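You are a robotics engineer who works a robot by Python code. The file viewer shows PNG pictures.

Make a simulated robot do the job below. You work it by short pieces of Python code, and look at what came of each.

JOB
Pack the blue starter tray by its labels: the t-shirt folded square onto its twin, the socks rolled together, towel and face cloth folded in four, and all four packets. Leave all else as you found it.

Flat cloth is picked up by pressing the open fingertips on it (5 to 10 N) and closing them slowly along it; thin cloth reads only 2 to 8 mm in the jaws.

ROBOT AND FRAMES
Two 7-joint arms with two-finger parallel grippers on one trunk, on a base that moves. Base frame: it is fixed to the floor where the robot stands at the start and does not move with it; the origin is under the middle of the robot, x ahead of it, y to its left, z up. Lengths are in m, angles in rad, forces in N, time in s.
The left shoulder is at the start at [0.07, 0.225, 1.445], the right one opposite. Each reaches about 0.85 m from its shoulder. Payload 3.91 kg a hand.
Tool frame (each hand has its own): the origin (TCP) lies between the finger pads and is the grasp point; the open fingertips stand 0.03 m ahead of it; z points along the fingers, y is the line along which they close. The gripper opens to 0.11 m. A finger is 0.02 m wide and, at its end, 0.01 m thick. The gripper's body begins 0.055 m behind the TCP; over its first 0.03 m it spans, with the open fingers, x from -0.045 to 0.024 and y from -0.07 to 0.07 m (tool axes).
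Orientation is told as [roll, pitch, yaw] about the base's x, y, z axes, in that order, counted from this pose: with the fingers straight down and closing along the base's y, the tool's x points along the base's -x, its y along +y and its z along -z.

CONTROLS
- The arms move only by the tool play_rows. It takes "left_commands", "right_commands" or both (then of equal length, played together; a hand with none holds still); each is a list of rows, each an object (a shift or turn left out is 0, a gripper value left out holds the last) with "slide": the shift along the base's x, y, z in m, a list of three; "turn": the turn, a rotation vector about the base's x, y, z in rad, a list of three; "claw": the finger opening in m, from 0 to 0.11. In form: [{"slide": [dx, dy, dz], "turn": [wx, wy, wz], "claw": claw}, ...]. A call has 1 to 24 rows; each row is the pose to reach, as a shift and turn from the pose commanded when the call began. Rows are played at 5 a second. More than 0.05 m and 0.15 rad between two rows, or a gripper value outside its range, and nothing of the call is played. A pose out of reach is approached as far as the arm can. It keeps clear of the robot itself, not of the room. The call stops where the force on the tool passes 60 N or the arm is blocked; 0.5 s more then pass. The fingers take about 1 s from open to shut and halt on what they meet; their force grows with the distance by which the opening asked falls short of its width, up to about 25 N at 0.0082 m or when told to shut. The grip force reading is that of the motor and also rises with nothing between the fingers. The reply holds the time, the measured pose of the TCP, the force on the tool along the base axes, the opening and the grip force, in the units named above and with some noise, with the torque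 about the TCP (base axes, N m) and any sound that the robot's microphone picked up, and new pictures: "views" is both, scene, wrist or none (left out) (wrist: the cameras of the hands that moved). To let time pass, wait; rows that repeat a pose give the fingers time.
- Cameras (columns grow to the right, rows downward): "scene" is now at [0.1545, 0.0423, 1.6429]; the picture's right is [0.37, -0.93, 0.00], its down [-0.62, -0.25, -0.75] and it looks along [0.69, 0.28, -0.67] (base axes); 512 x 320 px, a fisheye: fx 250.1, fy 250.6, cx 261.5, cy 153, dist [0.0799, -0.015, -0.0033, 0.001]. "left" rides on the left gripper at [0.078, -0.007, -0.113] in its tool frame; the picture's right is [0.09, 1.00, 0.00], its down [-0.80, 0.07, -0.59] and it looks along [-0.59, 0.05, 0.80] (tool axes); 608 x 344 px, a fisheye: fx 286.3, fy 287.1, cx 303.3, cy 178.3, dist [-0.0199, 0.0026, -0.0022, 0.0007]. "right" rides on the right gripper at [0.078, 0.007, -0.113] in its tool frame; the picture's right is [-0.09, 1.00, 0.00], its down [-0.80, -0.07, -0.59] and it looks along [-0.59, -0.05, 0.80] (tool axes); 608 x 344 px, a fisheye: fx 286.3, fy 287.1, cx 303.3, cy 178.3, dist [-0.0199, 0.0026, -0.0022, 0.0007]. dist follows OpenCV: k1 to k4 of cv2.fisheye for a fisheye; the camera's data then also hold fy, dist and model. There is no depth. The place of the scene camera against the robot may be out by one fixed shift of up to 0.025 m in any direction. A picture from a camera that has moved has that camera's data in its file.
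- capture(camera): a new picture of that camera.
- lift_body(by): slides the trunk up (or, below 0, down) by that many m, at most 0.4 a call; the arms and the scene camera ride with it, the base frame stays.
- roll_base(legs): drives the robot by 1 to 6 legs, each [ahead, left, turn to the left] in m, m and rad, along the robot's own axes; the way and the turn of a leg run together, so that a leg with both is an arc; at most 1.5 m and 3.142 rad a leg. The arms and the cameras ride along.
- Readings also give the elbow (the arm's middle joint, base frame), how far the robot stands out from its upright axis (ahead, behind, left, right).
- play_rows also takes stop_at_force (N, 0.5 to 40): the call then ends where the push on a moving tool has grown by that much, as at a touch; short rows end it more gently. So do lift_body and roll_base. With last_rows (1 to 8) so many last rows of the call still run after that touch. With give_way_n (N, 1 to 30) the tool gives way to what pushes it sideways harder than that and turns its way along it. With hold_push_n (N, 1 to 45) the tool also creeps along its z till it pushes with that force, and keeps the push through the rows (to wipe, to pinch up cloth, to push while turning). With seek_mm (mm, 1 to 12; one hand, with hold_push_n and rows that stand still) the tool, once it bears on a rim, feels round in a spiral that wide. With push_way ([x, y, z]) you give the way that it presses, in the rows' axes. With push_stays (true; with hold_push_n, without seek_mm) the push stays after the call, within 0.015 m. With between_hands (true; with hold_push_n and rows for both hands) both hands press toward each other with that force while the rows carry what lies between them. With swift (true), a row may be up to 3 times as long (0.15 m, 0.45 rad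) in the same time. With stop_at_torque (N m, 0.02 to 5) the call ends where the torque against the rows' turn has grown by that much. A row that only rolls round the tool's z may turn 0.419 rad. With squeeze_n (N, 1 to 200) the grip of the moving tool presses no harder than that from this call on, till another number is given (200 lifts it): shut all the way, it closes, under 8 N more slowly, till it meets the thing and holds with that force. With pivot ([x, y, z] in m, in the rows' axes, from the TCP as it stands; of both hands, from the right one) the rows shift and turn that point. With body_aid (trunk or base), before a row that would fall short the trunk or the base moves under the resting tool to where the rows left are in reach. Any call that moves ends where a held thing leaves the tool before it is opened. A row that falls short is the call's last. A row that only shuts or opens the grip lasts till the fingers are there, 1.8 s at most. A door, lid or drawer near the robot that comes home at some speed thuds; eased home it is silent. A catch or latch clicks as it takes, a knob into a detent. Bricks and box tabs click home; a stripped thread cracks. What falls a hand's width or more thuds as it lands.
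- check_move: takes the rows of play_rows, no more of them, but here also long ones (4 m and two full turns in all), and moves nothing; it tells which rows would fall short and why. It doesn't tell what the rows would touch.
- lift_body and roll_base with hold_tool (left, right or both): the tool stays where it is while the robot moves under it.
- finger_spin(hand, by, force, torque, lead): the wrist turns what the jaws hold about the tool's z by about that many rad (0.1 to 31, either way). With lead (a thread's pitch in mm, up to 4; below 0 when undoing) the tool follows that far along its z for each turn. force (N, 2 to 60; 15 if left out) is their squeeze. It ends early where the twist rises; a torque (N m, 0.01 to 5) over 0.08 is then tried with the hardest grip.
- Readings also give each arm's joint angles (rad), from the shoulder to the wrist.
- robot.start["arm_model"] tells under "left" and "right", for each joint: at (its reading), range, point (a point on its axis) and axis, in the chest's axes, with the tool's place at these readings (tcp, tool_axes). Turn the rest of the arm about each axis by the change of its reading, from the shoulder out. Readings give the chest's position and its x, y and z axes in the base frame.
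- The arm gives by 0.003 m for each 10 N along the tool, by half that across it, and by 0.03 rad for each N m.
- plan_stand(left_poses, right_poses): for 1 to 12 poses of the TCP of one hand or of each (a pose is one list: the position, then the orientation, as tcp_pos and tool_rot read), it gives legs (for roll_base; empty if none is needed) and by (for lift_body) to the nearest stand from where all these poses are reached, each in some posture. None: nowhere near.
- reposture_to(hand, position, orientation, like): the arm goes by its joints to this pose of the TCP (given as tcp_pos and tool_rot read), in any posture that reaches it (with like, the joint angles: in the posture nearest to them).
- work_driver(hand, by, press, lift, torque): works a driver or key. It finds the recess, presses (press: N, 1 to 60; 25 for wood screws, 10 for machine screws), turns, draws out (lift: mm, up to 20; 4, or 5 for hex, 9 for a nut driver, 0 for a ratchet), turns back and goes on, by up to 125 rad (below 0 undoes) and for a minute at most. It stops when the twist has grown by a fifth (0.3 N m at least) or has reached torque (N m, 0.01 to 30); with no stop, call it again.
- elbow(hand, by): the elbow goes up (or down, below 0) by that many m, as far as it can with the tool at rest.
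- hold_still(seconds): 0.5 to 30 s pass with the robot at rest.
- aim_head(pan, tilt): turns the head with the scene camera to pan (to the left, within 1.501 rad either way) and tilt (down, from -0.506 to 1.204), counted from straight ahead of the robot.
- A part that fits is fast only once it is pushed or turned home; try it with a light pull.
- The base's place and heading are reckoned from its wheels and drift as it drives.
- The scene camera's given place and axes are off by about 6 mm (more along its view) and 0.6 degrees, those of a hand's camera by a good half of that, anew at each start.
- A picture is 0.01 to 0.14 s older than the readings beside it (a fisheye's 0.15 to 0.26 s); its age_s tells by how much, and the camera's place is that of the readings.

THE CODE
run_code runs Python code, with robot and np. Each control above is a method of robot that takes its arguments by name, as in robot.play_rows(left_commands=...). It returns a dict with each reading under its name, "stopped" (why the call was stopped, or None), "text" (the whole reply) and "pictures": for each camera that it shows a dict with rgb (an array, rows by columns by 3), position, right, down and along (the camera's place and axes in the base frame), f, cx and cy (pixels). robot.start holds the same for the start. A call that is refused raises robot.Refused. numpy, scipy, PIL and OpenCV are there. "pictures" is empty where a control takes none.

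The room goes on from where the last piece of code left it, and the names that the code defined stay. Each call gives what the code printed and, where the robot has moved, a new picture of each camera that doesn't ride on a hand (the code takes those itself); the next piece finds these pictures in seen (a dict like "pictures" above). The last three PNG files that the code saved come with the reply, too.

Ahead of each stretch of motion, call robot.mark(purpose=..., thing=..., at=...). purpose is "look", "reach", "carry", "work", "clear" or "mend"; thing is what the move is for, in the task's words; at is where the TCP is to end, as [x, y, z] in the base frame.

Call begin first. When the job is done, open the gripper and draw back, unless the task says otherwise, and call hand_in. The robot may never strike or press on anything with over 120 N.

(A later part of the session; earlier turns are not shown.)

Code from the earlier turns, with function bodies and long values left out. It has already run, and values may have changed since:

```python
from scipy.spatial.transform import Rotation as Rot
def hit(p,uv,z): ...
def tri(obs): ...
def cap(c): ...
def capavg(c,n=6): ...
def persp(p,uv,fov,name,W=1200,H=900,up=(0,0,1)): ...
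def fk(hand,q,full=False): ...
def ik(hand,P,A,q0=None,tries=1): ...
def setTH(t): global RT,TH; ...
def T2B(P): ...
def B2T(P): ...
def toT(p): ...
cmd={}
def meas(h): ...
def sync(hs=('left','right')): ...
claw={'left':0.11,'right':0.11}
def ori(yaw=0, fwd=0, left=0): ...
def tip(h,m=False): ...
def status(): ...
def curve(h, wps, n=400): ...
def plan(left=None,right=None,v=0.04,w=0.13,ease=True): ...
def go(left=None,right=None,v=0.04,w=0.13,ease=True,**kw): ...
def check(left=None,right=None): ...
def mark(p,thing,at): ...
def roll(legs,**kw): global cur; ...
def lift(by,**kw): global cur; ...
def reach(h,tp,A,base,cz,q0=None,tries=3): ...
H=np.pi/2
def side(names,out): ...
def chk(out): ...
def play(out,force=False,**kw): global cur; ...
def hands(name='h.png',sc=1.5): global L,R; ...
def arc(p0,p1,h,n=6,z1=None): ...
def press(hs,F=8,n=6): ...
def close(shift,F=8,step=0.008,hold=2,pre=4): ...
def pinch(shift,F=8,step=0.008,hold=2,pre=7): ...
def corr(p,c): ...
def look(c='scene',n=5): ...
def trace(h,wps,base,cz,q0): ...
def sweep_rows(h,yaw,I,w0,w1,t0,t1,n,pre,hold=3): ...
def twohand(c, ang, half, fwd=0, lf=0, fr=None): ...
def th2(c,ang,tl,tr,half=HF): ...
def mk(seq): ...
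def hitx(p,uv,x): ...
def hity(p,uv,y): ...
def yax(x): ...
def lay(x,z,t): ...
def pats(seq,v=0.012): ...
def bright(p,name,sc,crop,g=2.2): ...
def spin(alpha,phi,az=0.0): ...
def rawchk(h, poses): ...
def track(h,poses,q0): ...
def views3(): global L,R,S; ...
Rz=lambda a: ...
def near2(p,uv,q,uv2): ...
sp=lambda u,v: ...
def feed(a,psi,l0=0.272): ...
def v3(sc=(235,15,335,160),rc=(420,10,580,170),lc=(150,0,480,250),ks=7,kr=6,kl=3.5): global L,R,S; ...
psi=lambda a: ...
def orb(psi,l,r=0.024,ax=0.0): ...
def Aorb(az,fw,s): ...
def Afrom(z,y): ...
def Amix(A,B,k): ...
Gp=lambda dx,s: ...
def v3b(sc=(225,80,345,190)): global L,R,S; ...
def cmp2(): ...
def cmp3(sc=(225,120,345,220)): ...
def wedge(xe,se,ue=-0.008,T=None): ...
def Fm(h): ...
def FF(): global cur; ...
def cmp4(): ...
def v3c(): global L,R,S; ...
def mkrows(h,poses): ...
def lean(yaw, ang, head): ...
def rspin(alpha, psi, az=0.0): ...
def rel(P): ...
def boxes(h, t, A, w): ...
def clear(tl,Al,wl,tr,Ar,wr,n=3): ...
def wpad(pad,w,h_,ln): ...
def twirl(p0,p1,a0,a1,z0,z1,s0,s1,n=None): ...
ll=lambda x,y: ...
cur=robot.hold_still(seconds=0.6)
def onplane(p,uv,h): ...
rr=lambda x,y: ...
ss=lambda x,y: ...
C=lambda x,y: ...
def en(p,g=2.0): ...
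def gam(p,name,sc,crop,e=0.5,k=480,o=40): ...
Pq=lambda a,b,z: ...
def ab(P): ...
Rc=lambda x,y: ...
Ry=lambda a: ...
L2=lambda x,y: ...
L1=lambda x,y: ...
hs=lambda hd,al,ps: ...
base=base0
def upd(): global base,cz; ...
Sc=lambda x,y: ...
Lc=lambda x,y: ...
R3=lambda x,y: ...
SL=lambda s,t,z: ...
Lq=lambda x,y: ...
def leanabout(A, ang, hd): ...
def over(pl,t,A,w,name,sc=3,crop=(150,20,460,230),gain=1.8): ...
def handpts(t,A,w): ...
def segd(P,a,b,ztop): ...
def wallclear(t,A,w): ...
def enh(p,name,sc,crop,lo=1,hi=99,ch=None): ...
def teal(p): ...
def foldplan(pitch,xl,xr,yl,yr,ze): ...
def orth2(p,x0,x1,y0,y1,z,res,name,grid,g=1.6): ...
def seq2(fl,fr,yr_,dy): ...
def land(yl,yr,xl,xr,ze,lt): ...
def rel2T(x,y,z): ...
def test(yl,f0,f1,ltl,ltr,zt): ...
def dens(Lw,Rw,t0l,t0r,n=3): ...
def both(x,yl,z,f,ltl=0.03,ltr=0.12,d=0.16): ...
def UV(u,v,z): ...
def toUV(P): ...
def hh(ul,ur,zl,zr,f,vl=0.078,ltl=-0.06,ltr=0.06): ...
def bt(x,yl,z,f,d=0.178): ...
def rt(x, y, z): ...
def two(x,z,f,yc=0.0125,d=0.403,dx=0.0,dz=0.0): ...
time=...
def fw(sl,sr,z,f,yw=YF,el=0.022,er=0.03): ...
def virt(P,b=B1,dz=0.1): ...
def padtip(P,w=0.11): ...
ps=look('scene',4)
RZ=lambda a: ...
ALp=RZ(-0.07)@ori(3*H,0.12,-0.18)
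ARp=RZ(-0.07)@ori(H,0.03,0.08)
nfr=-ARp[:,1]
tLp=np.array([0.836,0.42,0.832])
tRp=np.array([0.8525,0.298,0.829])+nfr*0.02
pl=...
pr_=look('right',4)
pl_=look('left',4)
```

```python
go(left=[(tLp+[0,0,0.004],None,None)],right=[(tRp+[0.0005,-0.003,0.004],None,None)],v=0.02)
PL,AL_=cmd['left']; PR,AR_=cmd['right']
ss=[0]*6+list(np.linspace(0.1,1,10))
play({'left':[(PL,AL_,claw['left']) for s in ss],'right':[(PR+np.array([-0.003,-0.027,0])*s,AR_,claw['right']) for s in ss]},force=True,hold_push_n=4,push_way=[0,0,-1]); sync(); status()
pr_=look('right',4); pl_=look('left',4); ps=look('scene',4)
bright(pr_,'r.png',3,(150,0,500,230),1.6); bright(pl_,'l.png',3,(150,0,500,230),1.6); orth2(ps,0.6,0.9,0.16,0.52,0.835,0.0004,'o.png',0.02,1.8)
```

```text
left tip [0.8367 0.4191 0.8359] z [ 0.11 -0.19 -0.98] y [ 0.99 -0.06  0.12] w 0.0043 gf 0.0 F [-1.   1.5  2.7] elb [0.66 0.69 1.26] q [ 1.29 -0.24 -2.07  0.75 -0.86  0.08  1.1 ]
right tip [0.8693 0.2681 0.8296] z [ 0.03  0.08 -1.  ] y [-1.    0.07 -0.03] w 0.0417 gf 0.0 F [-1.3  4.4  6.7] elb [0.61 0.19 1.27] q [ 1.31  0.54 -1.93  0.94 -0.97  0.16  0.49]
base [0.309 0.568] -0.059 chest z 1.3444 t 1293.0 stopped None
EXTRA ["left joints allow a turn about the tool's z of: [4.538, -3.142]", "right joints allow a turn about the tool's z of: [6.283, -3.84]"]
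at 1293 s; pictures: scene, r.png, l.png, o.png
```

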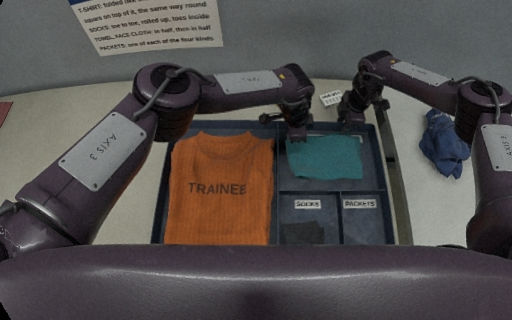

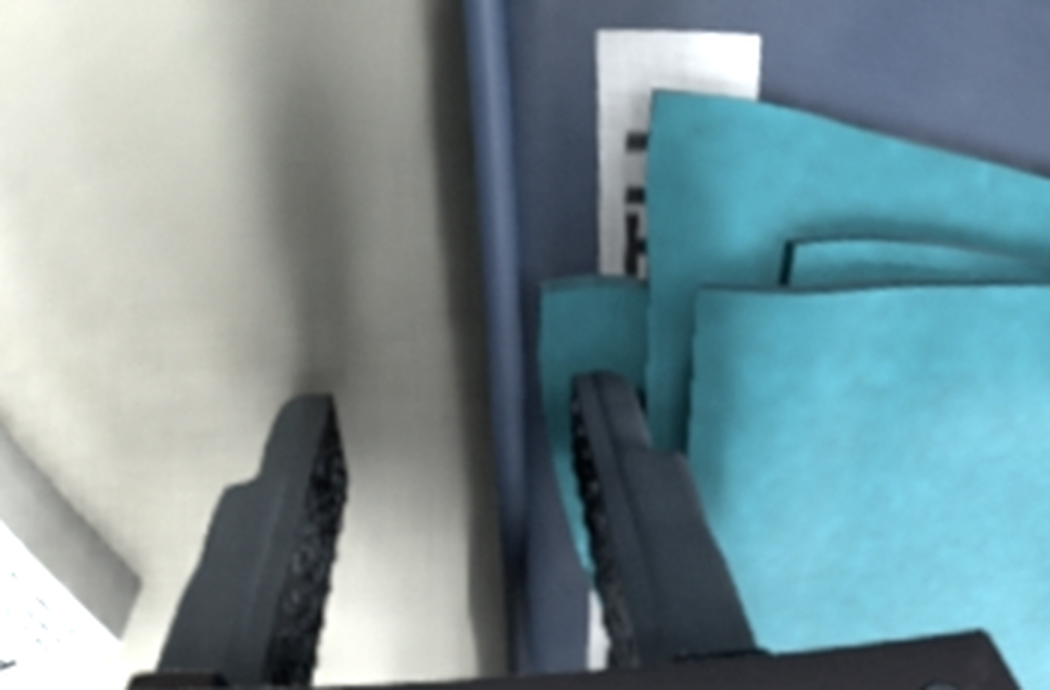

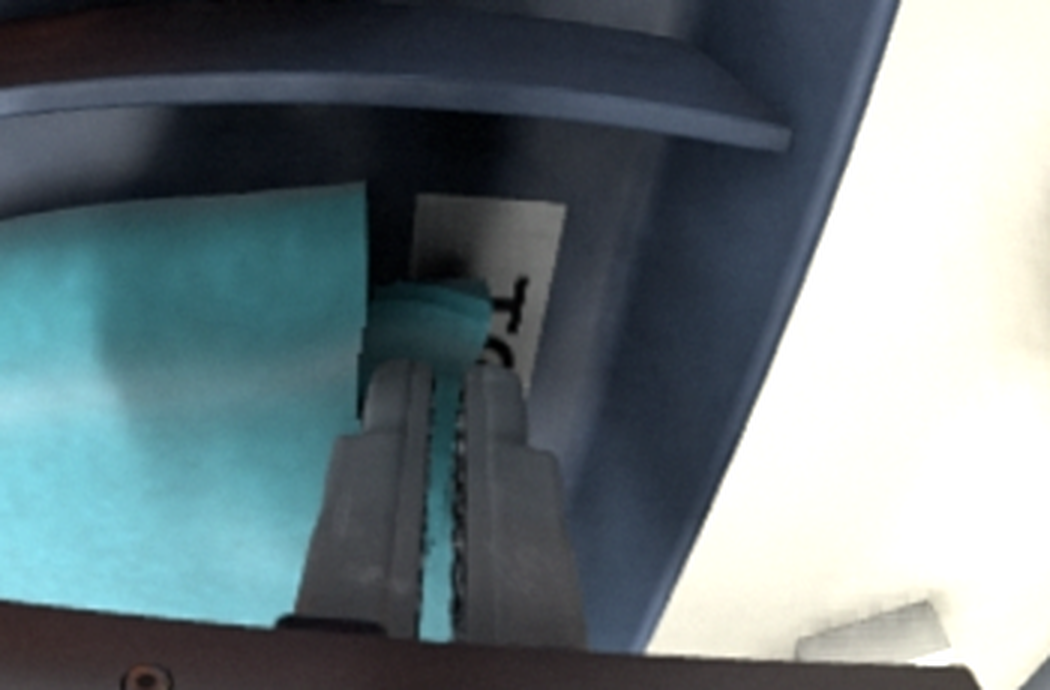

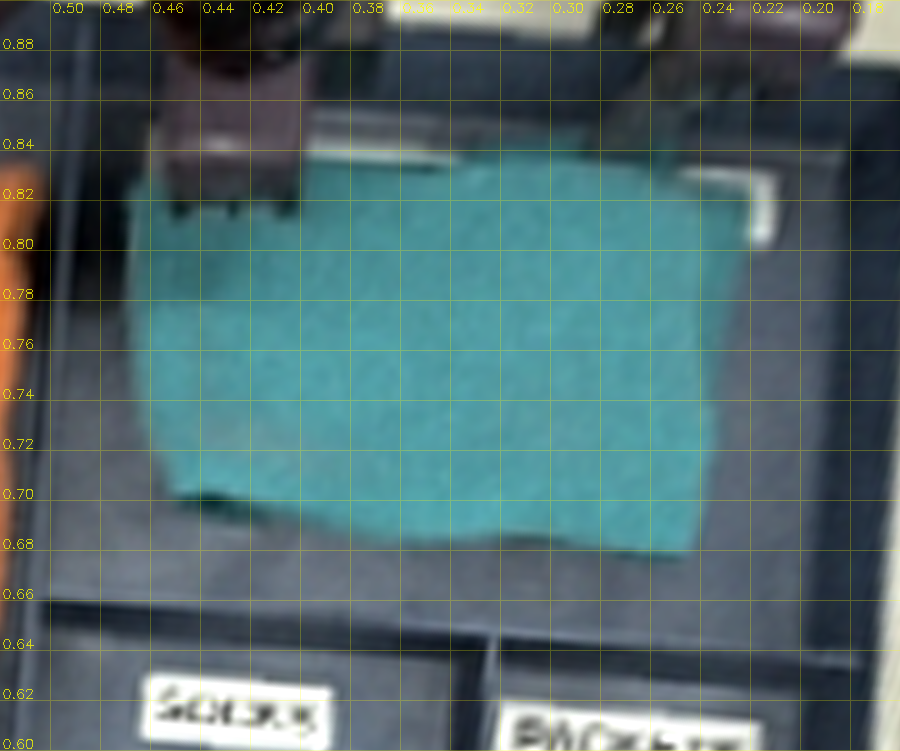

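```python
mark('clear','towel',(0.8,0.45,0.97))
go(left=[(tLp+[0,0,0.06],None,None)],right=[(tip('right')+[0,0,0.075],None,None)],v=0.03)
pr_=look('right',3); orth2(pr_,0.7,0.9,0.16,0.36,0.83,0.00025,'o2.png',0.01,1.6)
upd()
go(left=[((0.82,0.52,0.97),ori(3*H-0.06,0.1,-0.1),0.03),(rel2T(0.45,0.25,0.97),ori(3*H-0.06,0.05,0),0.05)],right=[((0.84,0.3,0.97),ori(H-0.06,0.03,0.1),0.05),(rel2T(0.45,-0.03,0.97),ori(H-0.06,0.05,0.2),0.05)]); status()
ps=look('scene',4); orth2(ps,0.4,0.95,0.14,0.9,0.835,0.0008,'o.png',0.05,1.8)
```

```text
left tip [0.7724 0.792  0.9683] z [ 0.05 -0.   -1.  ] y [ 1.   -0.06  0.05] w 0.0484 gf 0.1 F [-0.6  0.5 -1.1] elb [0.6  1.01 1.37] q [ 1.75  0.92 -2.07  1.9  -1.17 -0.05  0.95]
right tip [0.7562 0.5101 0.9684] z [ 0.05  0.19 -0.98] y [-1.    0.07 -0.04] w 0.0495 gf 0.1 F [-1.7 -0.9  1.2] elb [0.63 0.2  1.32] q [ 1.48  0.52 -1.73  1.77 -1.18 -0.1   1.23]
base [0.309 0.568] -0.059 chest z 1.3441 t 1297.7 stopped None
EXTRA ["left joints allow a turn about the tool's z of: [4.014, -2.094]", "right joints allow a turn about the tool's z of: [1.92, -4.538]"]
at 1298 s; pictures: scene, o2.png, o.png
```

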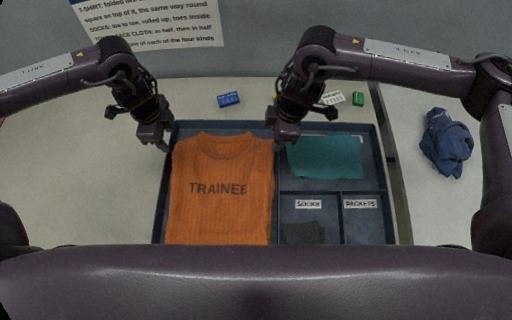

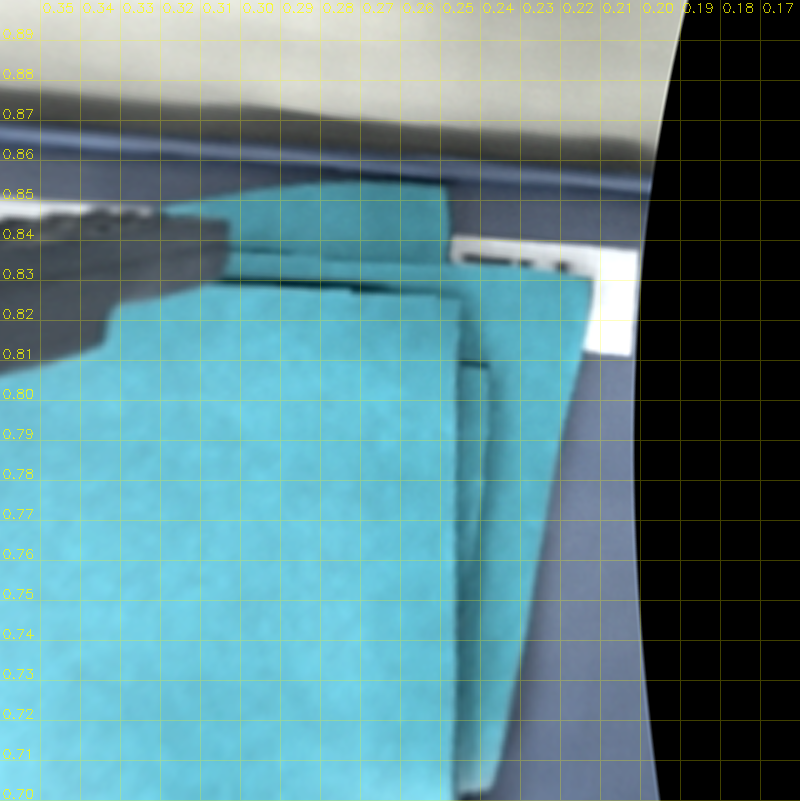

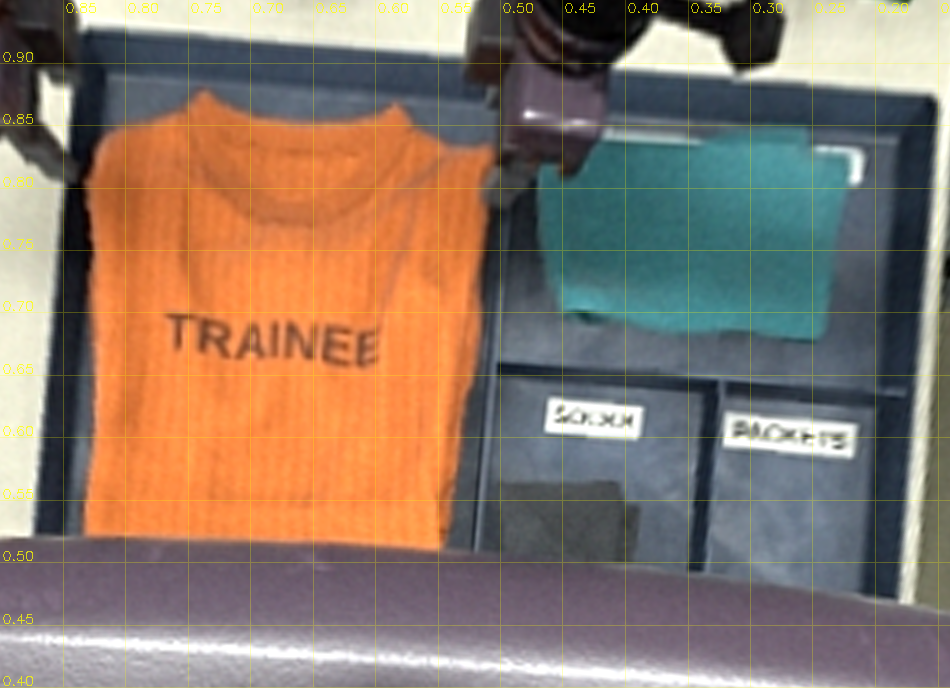

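```python
def legto(x,y,th=None):
    upd(); d=np.array([x,y])-np.array(base[:2]); c,s=np.cos(base[2]),np.sin(base[2]); return [float(c*d[0]+s*d[1]),float(-s*d[0]+c*d[1]),0.0]
leg=legto(0.365,1.72); print(leg)
mark('reach','face cloth',(0.83,1.94,0.97))
roll([leg]); upd(); status()
ps=look('scene',4); bright(ps,'s.png',2,None,1.6); orth2(ps,0.3,1.3,1.5,2.5,0.822,0.0012,'o.png',0.05,1.6)
pr_=look('right',2); bright(pr_,'r.png',2,None,1.2)
```

```text
[-0.011827410983865423, 1.1536421292398158, 0.0]
left tip [0.8466 1.9379 0.969 ] z [ 0.05 -0.   -1.  ] y [ 1.   -0.07  0.05] w 0.0484 gf 0.0 F [-0.7  1.   0.6] elb [0.67 2.16 1.37] q [ 1.75  0.92 -2.07  1.9  -1.17 -0.05  0.95]
right tip [0.8272 1.6565 0.9683] z [ 0.05  0.19 -0.98] y [-1.    0.08 -0.04] w 0.0495 gf 0.1 F [-1.  -0.6  0.1] elb [0.69 1.34 1.32] q [ 1.48  0.52 -1.73  1.77 -1.18 -0.1   1.23]
base [0.378 1.725] -0.068 chest z 1.3441 t 1304.3 stopped None
at 1304 s; pictures: scene, s.png, o.png, r.png
```

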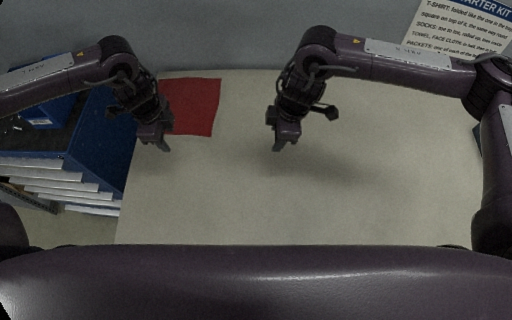

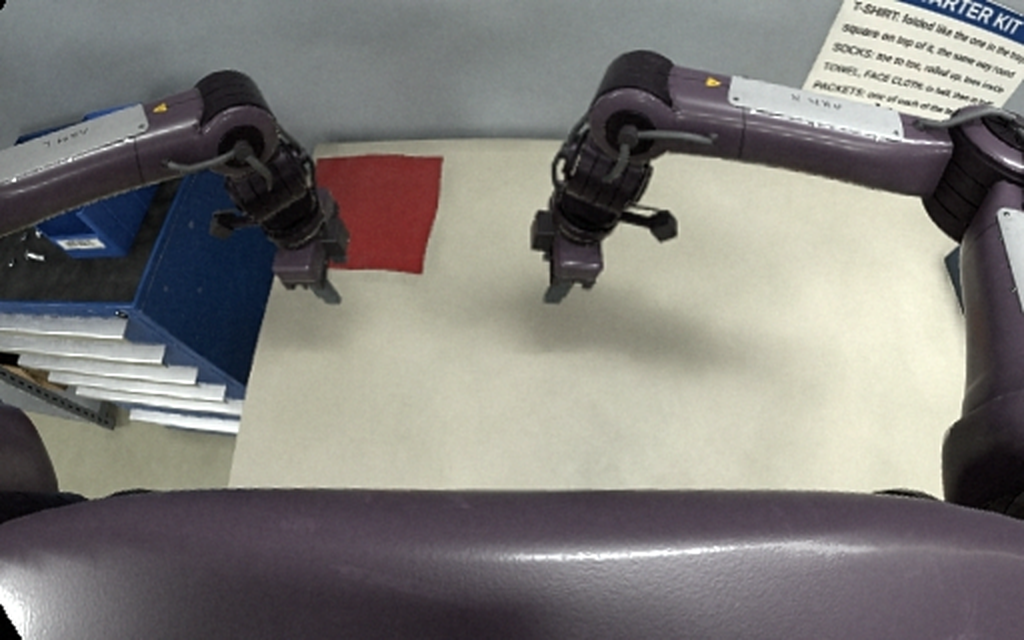

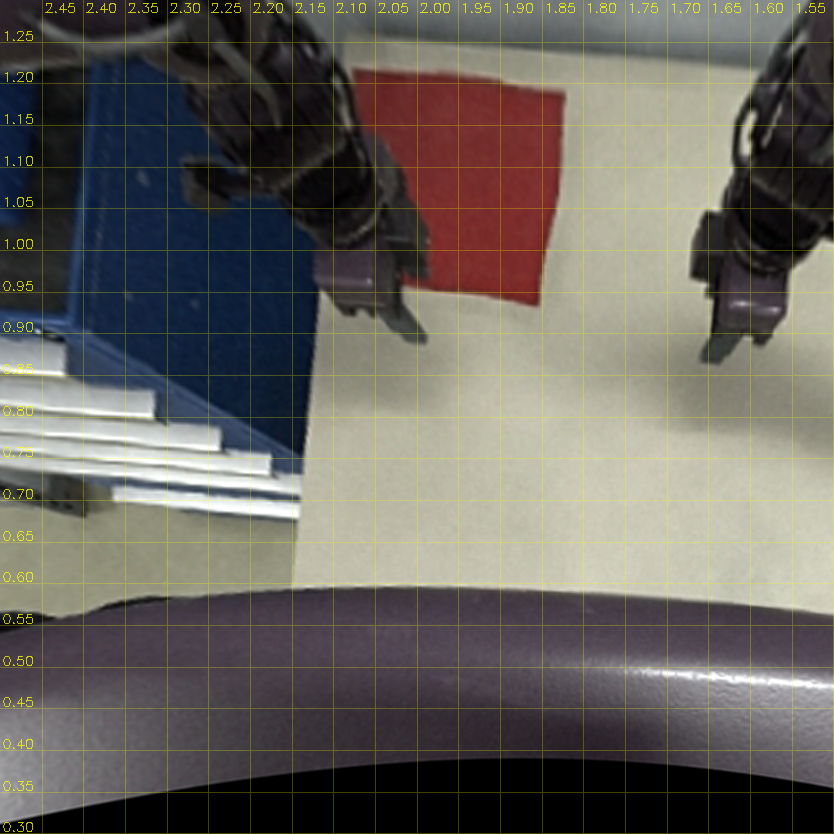

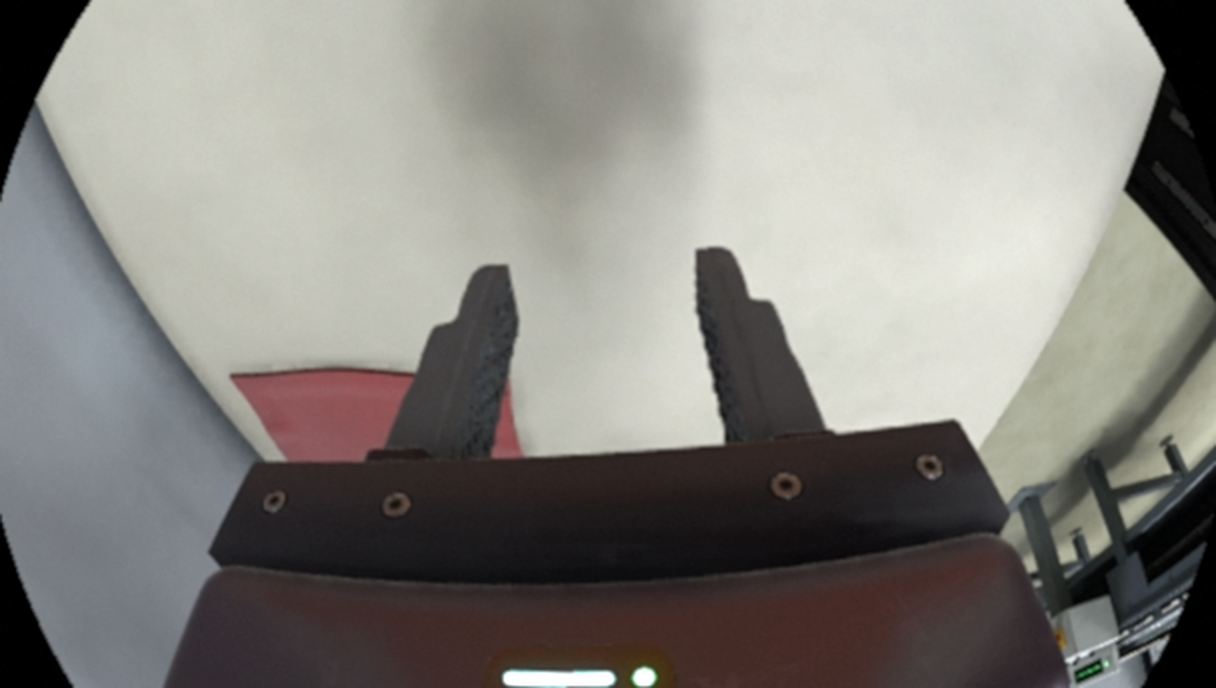

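```python
print([np.round(hit(pr_,uv,0.8195)[0],3) for uv in [(581,37),(561,92),(530,160),(492,221)]])
print('corners',hit(ps,(210.7,136.2),0.823),hit(ps,(221,78),0.823),hit(ps,(158,78.5),0.823),hit(pr_,(115,187.5),0.823))
print({k:v for k,v in cur.items() if 'stands' in k or 'ahead' in k})
for fb in (0,0.04):
  for f,l in ((0.15,0.2),(0.25,0.3),(0.35,0.35)):
    o=np.array([fb,0,0])
    pl=plan(left=[(np.array([0.92,2.03,0.95])-o,ori(3*H-0.1,0.1,0.2),None),(np.array([0.975,2.085,0.825])-o,ori(3*H-0.1,0.1,0.35),None)],right=[(np.array([0.9,1.8,0.95])-o,ori(H-0.1,f,l),None),(np.array([0.955,1.875,0.825])-o,ori(H-0.1,f,l),None)]); print(fb,f,l,chk(pl)[:260])
```

```text
[array([0.466, 1.633, 0.82 ]), array([0.476, 1.722, 0.82 ]), array([0.484, 1.857, 0.82 ]), array([0.499, 2.031, 0.82 ])]
corners [[0.9334 1.8533 0.823 ]] [[1.1887 1.8225 0.823 ]] [[1.2189 2.0778 0.823 ]] [[1.1983 1.8224 0.823 ]]
{'stands out': [0.5, 0.26, 0.53, 0.42]}
0 0.15 0.2 right hand would fall short: row 8, 9 (row 8: the arm would meet the robot's body; short by 0.045 m and 0.0 rad; no clear posture reaches the last pose from here; it does with the base 0.1 m ahead and 0.0 to the left; with body_aid the robot looks for a place 
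0 0.25 0.3 right hand would fall short: row 9 (row 9: the arm would meet the robot's body; short by 0.022 m and 0.0 rad; the last pose is in reach with the trunk moved by -0.1 m; with body_aid the robot looks for a place from which the rows are in reach)
0 0.35 0.35 every row is in reach
0.04 0.15 0.2 right hand would fall short: row 8, 9 (row 8: the arm would meet the robot's body; short by 0.01 m and 0.0 rad; the last pose is in reach with the trunk moved by -0.1 m; with body_aid the robot looks for a place from which the rows are in reach)
0.04 0.25 0.3 every row is in reach
0.04 0.35 0.35 every row is in reach
at 1304 s; pictures: scene
```

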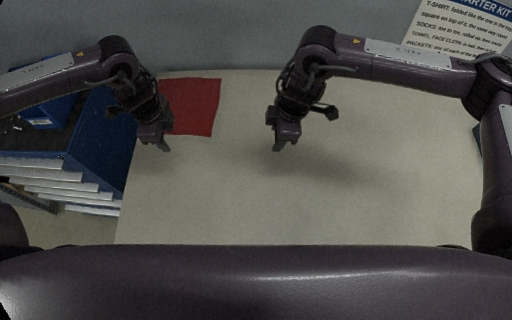

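```python
AD=ori(3*H-0.11,0.03,0.03)
P1=np.array([0.985,1.888,0.83]); dv=np.array([-0.32,-0.245,0])
AR2=ori(H-0.1,0.06,0.0)
pl=plan(left=[((0.95,1.9,0.9),AD,0.04),(P1,AD,0.04),(P1+dv,AD,None)],right=[((0.76,1.53,0.96),ori(H-0.08,0.05,0.1),None),((0.68,1.40,0.95),AR2,None),((0.68,1.40,0.95),AR2,None)]); t=chk(pl); print(t)
if 'every row is in reach' in t:
    mark('reach','face cloth',P1)
    go(left=[((0.96,1.897,0.89),AD,0.04),(P1,AD,0.04)],right=[((0.76,1.53,0.96),ori(H-0.08,0.05,0.1),None),((0.68,1.41,0.95),AR2,None)],v=0.035)
    mark('carry','face cloth',P1+dv)
    P0,A0=cmd['left']; u=np.linspace(0,1,19)[1:]; ss=[0]*5+list(u*u*(3-2*u))
    play({'left':[(P0+dv*s,A0,claw['left']) for s in ss]},force=True,hold_push_n=4,push_way=[0,0,-1]); sync(); status()
    ps=look('scene',3); bright(ps,'s.png',2,None,1.6); orth2(ps,0.5,1.05,1.45,2.05,0.822,0.0007,'o.png',0.05,1.6); pl_=look('left',2); bright(pl_,'l.png',2,None,1.4)
```

```text
every row is in reach
left tip [0.6653 1.6423 0.8241] z [ 0.03  0.03 -1.  ] y [ 0.99 -0.11  0.02] w 0.0402 gf 0.0 F [0.7 1.6 2.9] elb [0.73 1.9  1.21] q [ 1.14 -0.03 -1.93  1.55 -1.25 -0.45  1.56]
right tip [0.6798 1.4105 0.9504] z [ 0.06  0.   -1.  ] y [-0.99  0.1  -0.06] w 0.0495 gf 0.0 F [-2.3  0.1  0.5] elb [0.49 1.2  1.33] q [ 1.47  1.38 -1.88  2.29 -1.22 -0.32  0.88]
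base [0.378 1.725] -0.068 chest z 1.3439 t 1312.5 stopped None
EXTRA ["left joints allow a turn about the tool's z of: [2.793, -1.571]"]
at 1313 s; pictures: scene, s.png, o.png, l.png
```

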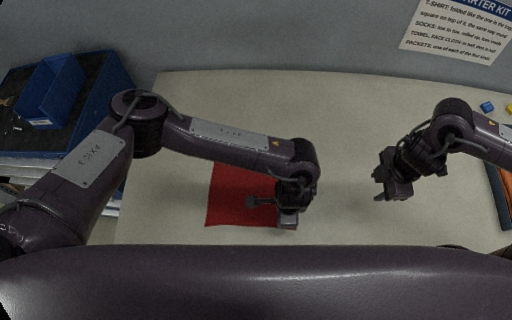

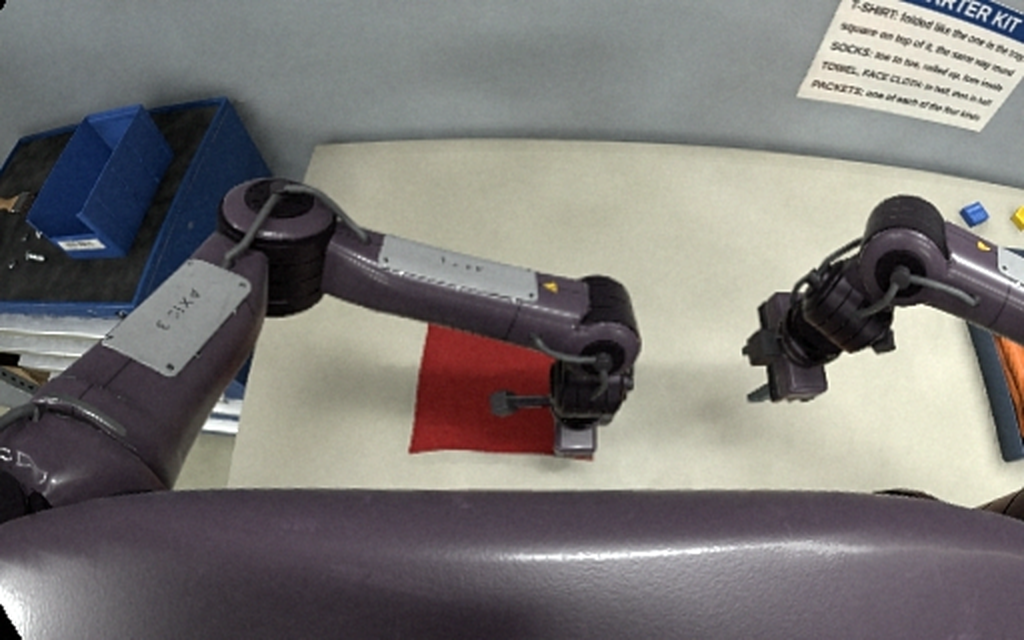

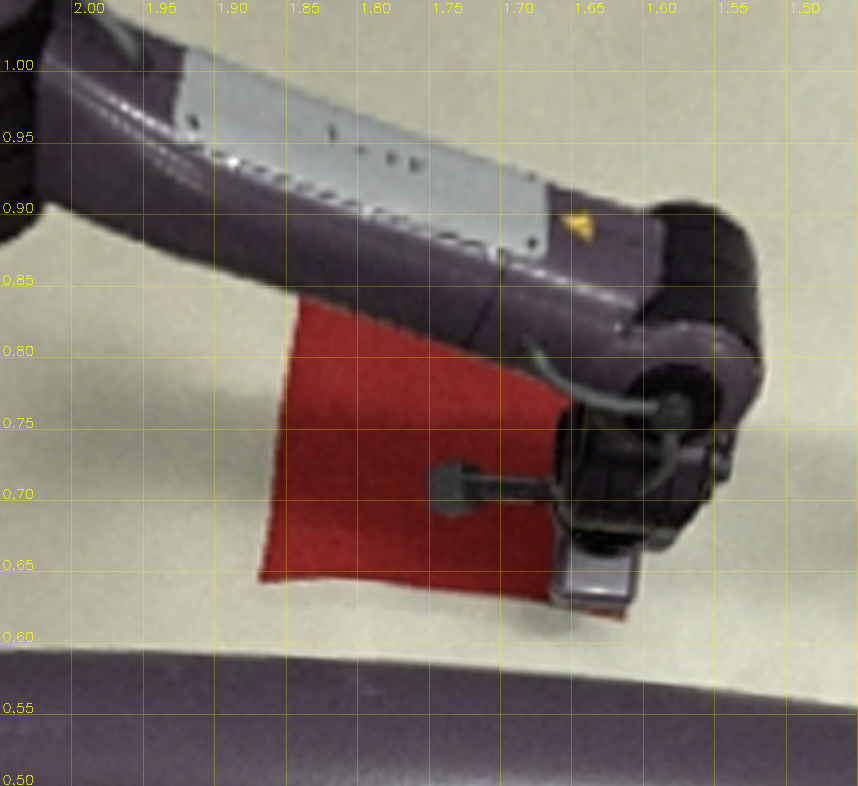

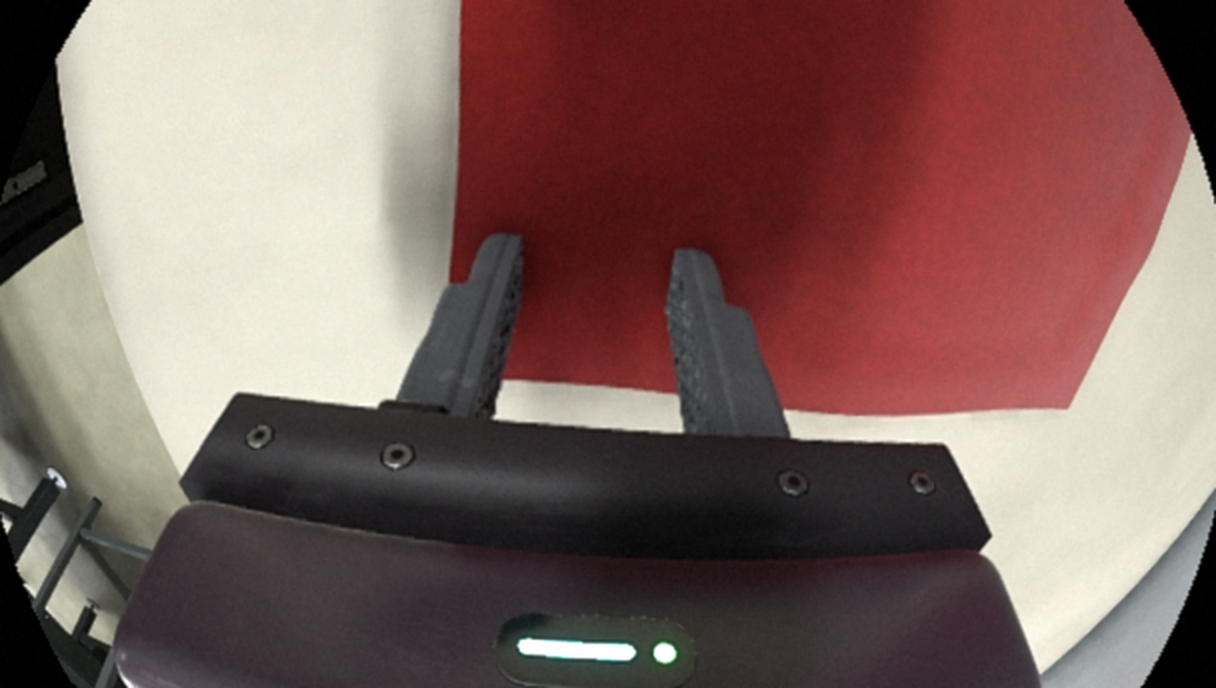

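```python
NL=np.array([0.643,1.868,0]); NR=np.array([0.618,1.611,0]); e=(NL-NR)/np.linalg.norm(NL-NR); nn=np.array([e[1],-e[0],0]); ya=np.arctan2(nn[1],nn[0])
AL=RZ(ya)@ori(3*H,0.04,0); AR=RZ(ya)@ori(H,0.04,0)
tL=NL-0.028*e+0.014*nn+[0,0,0.829]; tR=NR+0.028*e+0.014*nn+[0,0,0.829]
pl=plan(left=[(tip('left')+[0,0.008,0.035],None,0.044),((0.66,1.76,0.895),AL,0.046),(tL+[0,0,0.05],AL,0.046)],right=[((0.675,1.425,0.945),None,None),((0.65,1.54,0.915),AR,0.046),(tR+[0,0,0.05],AR,0.046)],v=0.035)
print(min(clear(a[0]+0.03*a[1][:,2],a[1],a[2],b[0]+0.03*b[1][:,2],b[1],b[2],1)[0] for a,b in zip(pl['left'],pl['right'])))
mark('reach','face cloth',tR); play(pl); status()
pl_=look('left',3); pr_=look('right',3); ps=look('scene',3)
over(pl_,tL-[0,0,0.007],AL,0.046,'l.png',gain=1.3); over(pr_,tR-[0,0,0.007],AR,0.046,'r.png',gain=1.3); orth2(ps,0.5,1.05,1.45,2.05,0.822,0.0007,'o.png',0.05,1.6)
```

```text
(0.112, 'Lbody', 'Rbody')
left tip [0.6533 1.8398 0.8781] z [ 0.04 -0.01 -1.  ] y [ 0.99 -0.1   0.04] w 0.0441 gf 0.0 F [-1.8  0.7  1.8] elb [0.72 2.09 1.3 ] q [ 1.44  0.64 -2.18  2.23 -1.05 -0.54  1.46]
right tip [0.6346 1.6379 0.8786] z [ 0.04 -0.01 -1.  ] y [-0.99  0.1  -0.04] w 0.0468 gf 0.0 F [-0.9 -0.6  1. ] elb [0.69 1.37 1.25] q [ 1.28  0.42 -1.98  2.12 -1.25 -0.54  1.71]
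base [0.378 1.725] -0.068 chest z 1.3434 t 1315.4 stopped None
EXTRA ["left joints allow a turn about the tool's z of: [4.538, -1.571]", "right joints allow a turn about the tool's z of: [1.396, -5.061]"]
at 1315 s; pictures: scene, l.png, r.png, o.png
```

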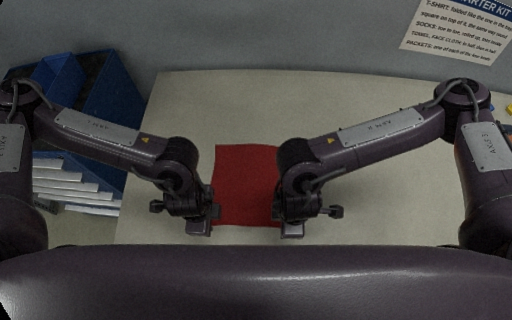

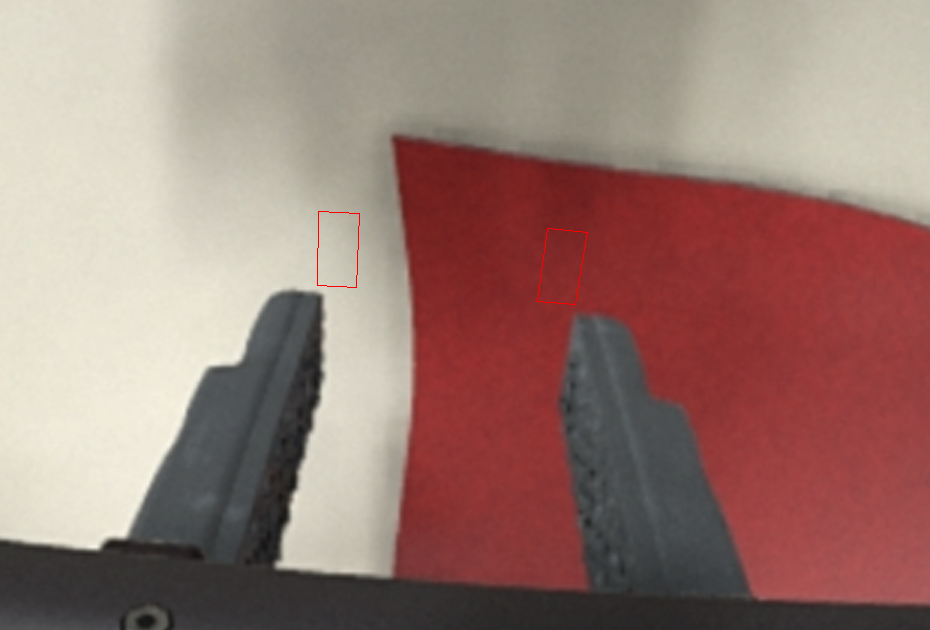

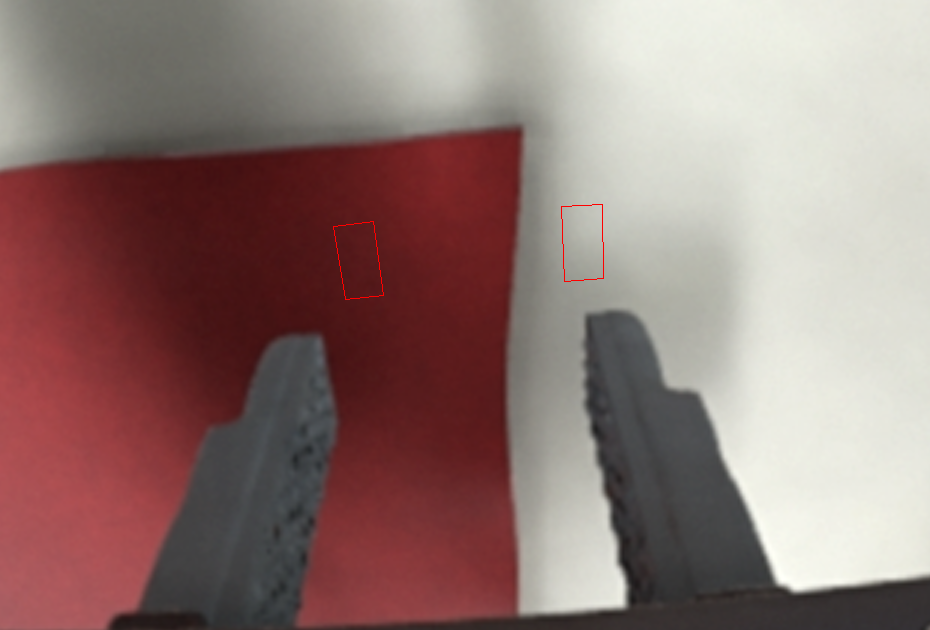

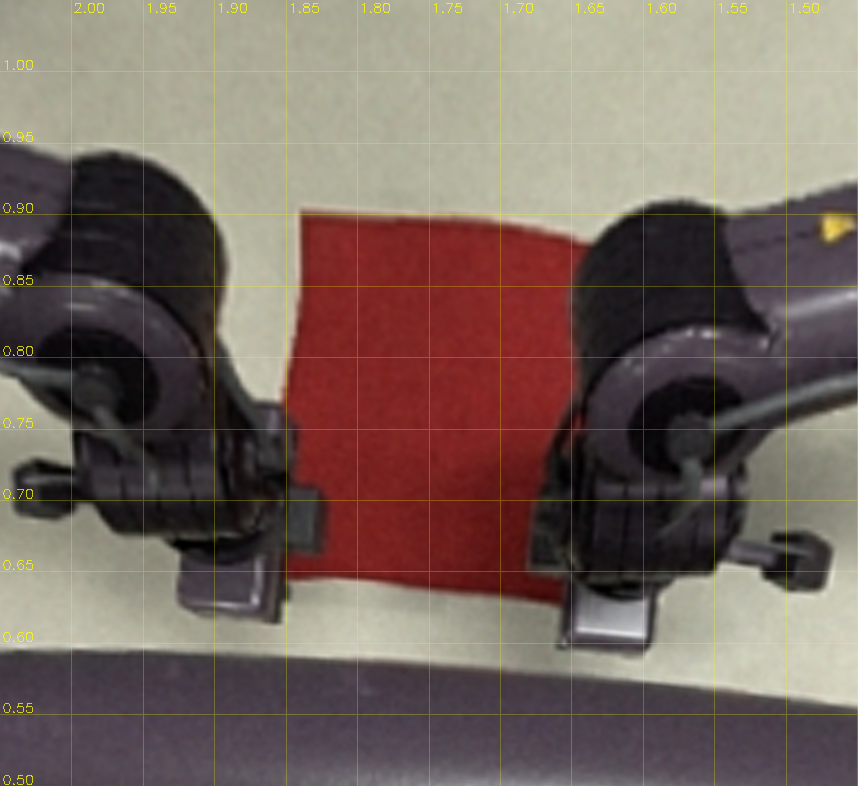

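```python
AL=RZ(ya)@ori(3*H,0.03,0); AR=RZ(ya)@ori(H,0.03,0)
tL=tL+0.004*nn+0.002*e; tR=tR+0.004*nn-0.002*e
go(left=[(tL-[0,0,0.001],AL,None)],right=[(tR-[0,0,0.001],AR,None)],v=0.025)
pinch({'left':0.02*nn,'right':0.02*nn},F=6,pre=5); sync(); status()
pl_=look('left',3); pr_=look('right',3)
bright(pl_,'l.png',2,None,1.5); bright(pr_,'r.png',2,None,1.5)
```

```text
left tip [0.6769 1.839  0.8227] z [ 0.03 -0.01 -1.  ] y [ 0.99 -0.1   0.03] w 0.0051 gf 25.2 F [-3.7  1.1  8.8] elb [0.72 2.09 1.26] q [ 1.3   0.62 -2.17  2.01 -0.93 -0.54  1.25]
right tip [0.6577 1.6339 0.8231] z [ 0.03 -0.01 -1.  ] y [-0.99  0.1  -0.03] w 0.0047 gf 24.7 F [-3.8 -1.5  5.8] elb [0.68 1.37 1.23] q [ 1.2   0.42 -2.03  1.91 -1.09 -0.56  1.48]
base [0.378 1.725] -0.068 chest z 1.345 t 1319.5 stopped None
EXTRA ["left joints allow a turn about the tool's z of: [4.363, -1.92]", "right joints allow a turn about the tool's z of: [1.745, -4.712]"]
at 1320 s; pictures: scene, l.png, r.png
```

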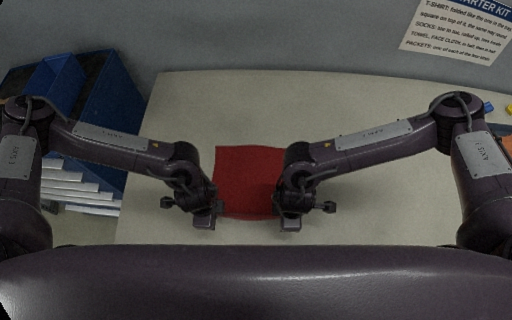

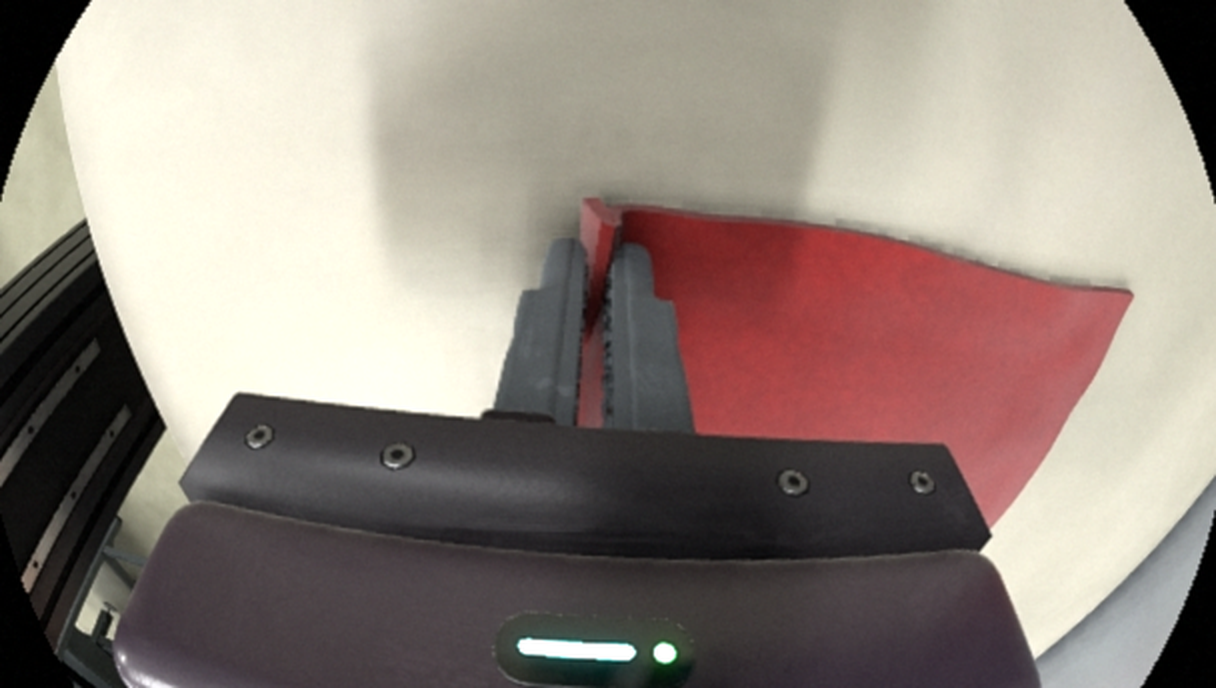

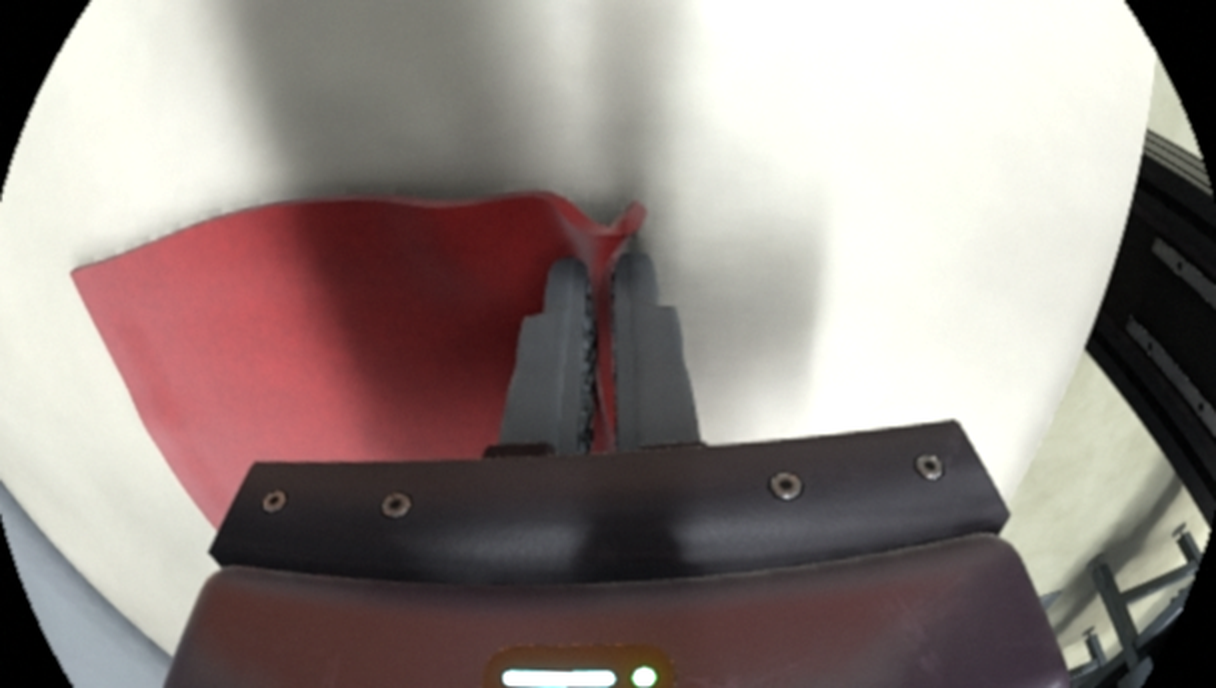

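```python
ps=look('scene',3)
print(hit(pl_,(566.5,146.5),0.822),hit(pr_,(35.5,136),0.822),hit(ps,(215.5,145),0.822))
FL=np.array([0.903,1.839,0]); FR=np.array([0.876,1.579,0]); e2=(FL-FR)/np.linalg.norm(FL-FR); n2=np.array([e2[1],-e2[0],0]); yb=np.arctan2(n2[1],n2[0]); Mf=(FL+FR)/2
span=np.linalg.norm(tip('left')-tip('right')); print(span, (tip('left')-Mf)@n2,(tip('left')-Mf)@e2,(tip('right')-Mf)@n2,(tip('right')-Mf)@e2)
def fw2(s,z,f,c=0.0,ds=0.0):
    return (Mf+(s+ds)*n2+(c+span/2)*e2+[0,0,z],RZ(yb)@ori(3*H,f,0),None),(Mf+(s-ds)*n2+(c-span/2)*e2+[0,0,z],RZ(yb)@ori(H,f,0),None)
for fe in (-0.55,-0.45,-0.35):
    W=[fw2(-0.21,0.86,0.03,0.002),fw2(-0.17,0.893,-0.06,0.002),fw2(-0.125,0.9,fe*0.4),fw2(-0.085,0.885,fe*0.75),fw2(-0.06,0.862,fe),fw2(-0.035,0.843,fe),fw2(0.01,0.88,fe*0.7)]
    t=chk(plan(left=[w[0] for w in W],right=[w[1] for w in W],v=0.02,w=0.1)); print(fe,t[:200])
    if 'every row' in t: break
```

```text
[[0.9076 1.8376 0.822 ]] [[0.8815 1.5806 0.822 ]] [[0.8993 1.8376 0.822 ]]
0.2059818918841221 -0.2248912152519644 0.10730639670228664 -0.22277511821483567 -0.09866424026894924
-0.55 left hand would fall short: row 13, 14, 15, 16 (row 13: joint 3 at its end (1 is at the shoulder); short by 0.007 m and 0.0 rad; another posture of the arm reaches the last pose; with body_aid the rob
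-0.45 every row is in reach
at 1320 s; pictures: scene
```

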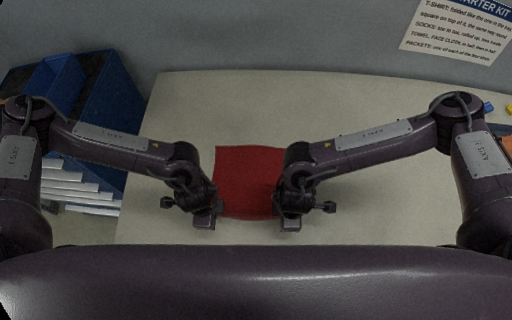

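```python
fe=-0.45
W=[fw2(-0.21,0.86,0.03,0.003),fw2(-0.17,0.893,-0.06,0.002),fw2(-0.125,0.9,fe*0.4),fw2(-0.085,0.885,fe*0.75),fw2(-0.06,0.863,fe),fw2(-0.046,0.847,fe)]
mark('work','face cloth',W[-1][1][0])
go(left=[w[0] for w in W],right=[w[1] for w in W],v=0.02,w=0.1); status()
time.sleep(0.4)
ps=look('scene',4); pl_=look('left',3); pr_=look('right',3)
orth2(ps,0.65,1.0,1.52,1.92,0.825,0.0005,'o.png',0.02,2.0); bright(pl_,'l.png',3,(150,30,460,230),1.7); bright(pr_,'r.png',3,(150,30,460,230),1.7)
```

```text
left tip [0.8553 1.8162 0.8441] z [-0.43  0.04 -0.9 ] y [ 0.9  -0.09 -0.43] w 0.0047 gf 24.7 F [-0.9  2.5  0.3] elb [0.76 1.92 1.27] q [ 1.36  0.04 -2.24  0.77 -1.27  0.62  0.71]
right tip [0.8339 1.6109 0.8449] z [-0.43  0.04 -0.9 ] y [-0.9   0.1   0.43] w 0.0043 gf 24.8 F [-1.8  0.5  1.4] elb [0.72 1.49 1.26] q [ 1.34 -0.02 -2.18  0.74 -1.29  0.6   0.82]
base [0.378 1.725] -0.068 chest z 1.3445 t 1323.4 stopped None
EXTRA ["left joints allow a turn about the tool's z of: [4.014, -2.443]", "right joints allow a turn about the tool's z of: [2.269, -4.189]"]
at 1323 s; pictures: scene, o.png, l.png, r.png
```

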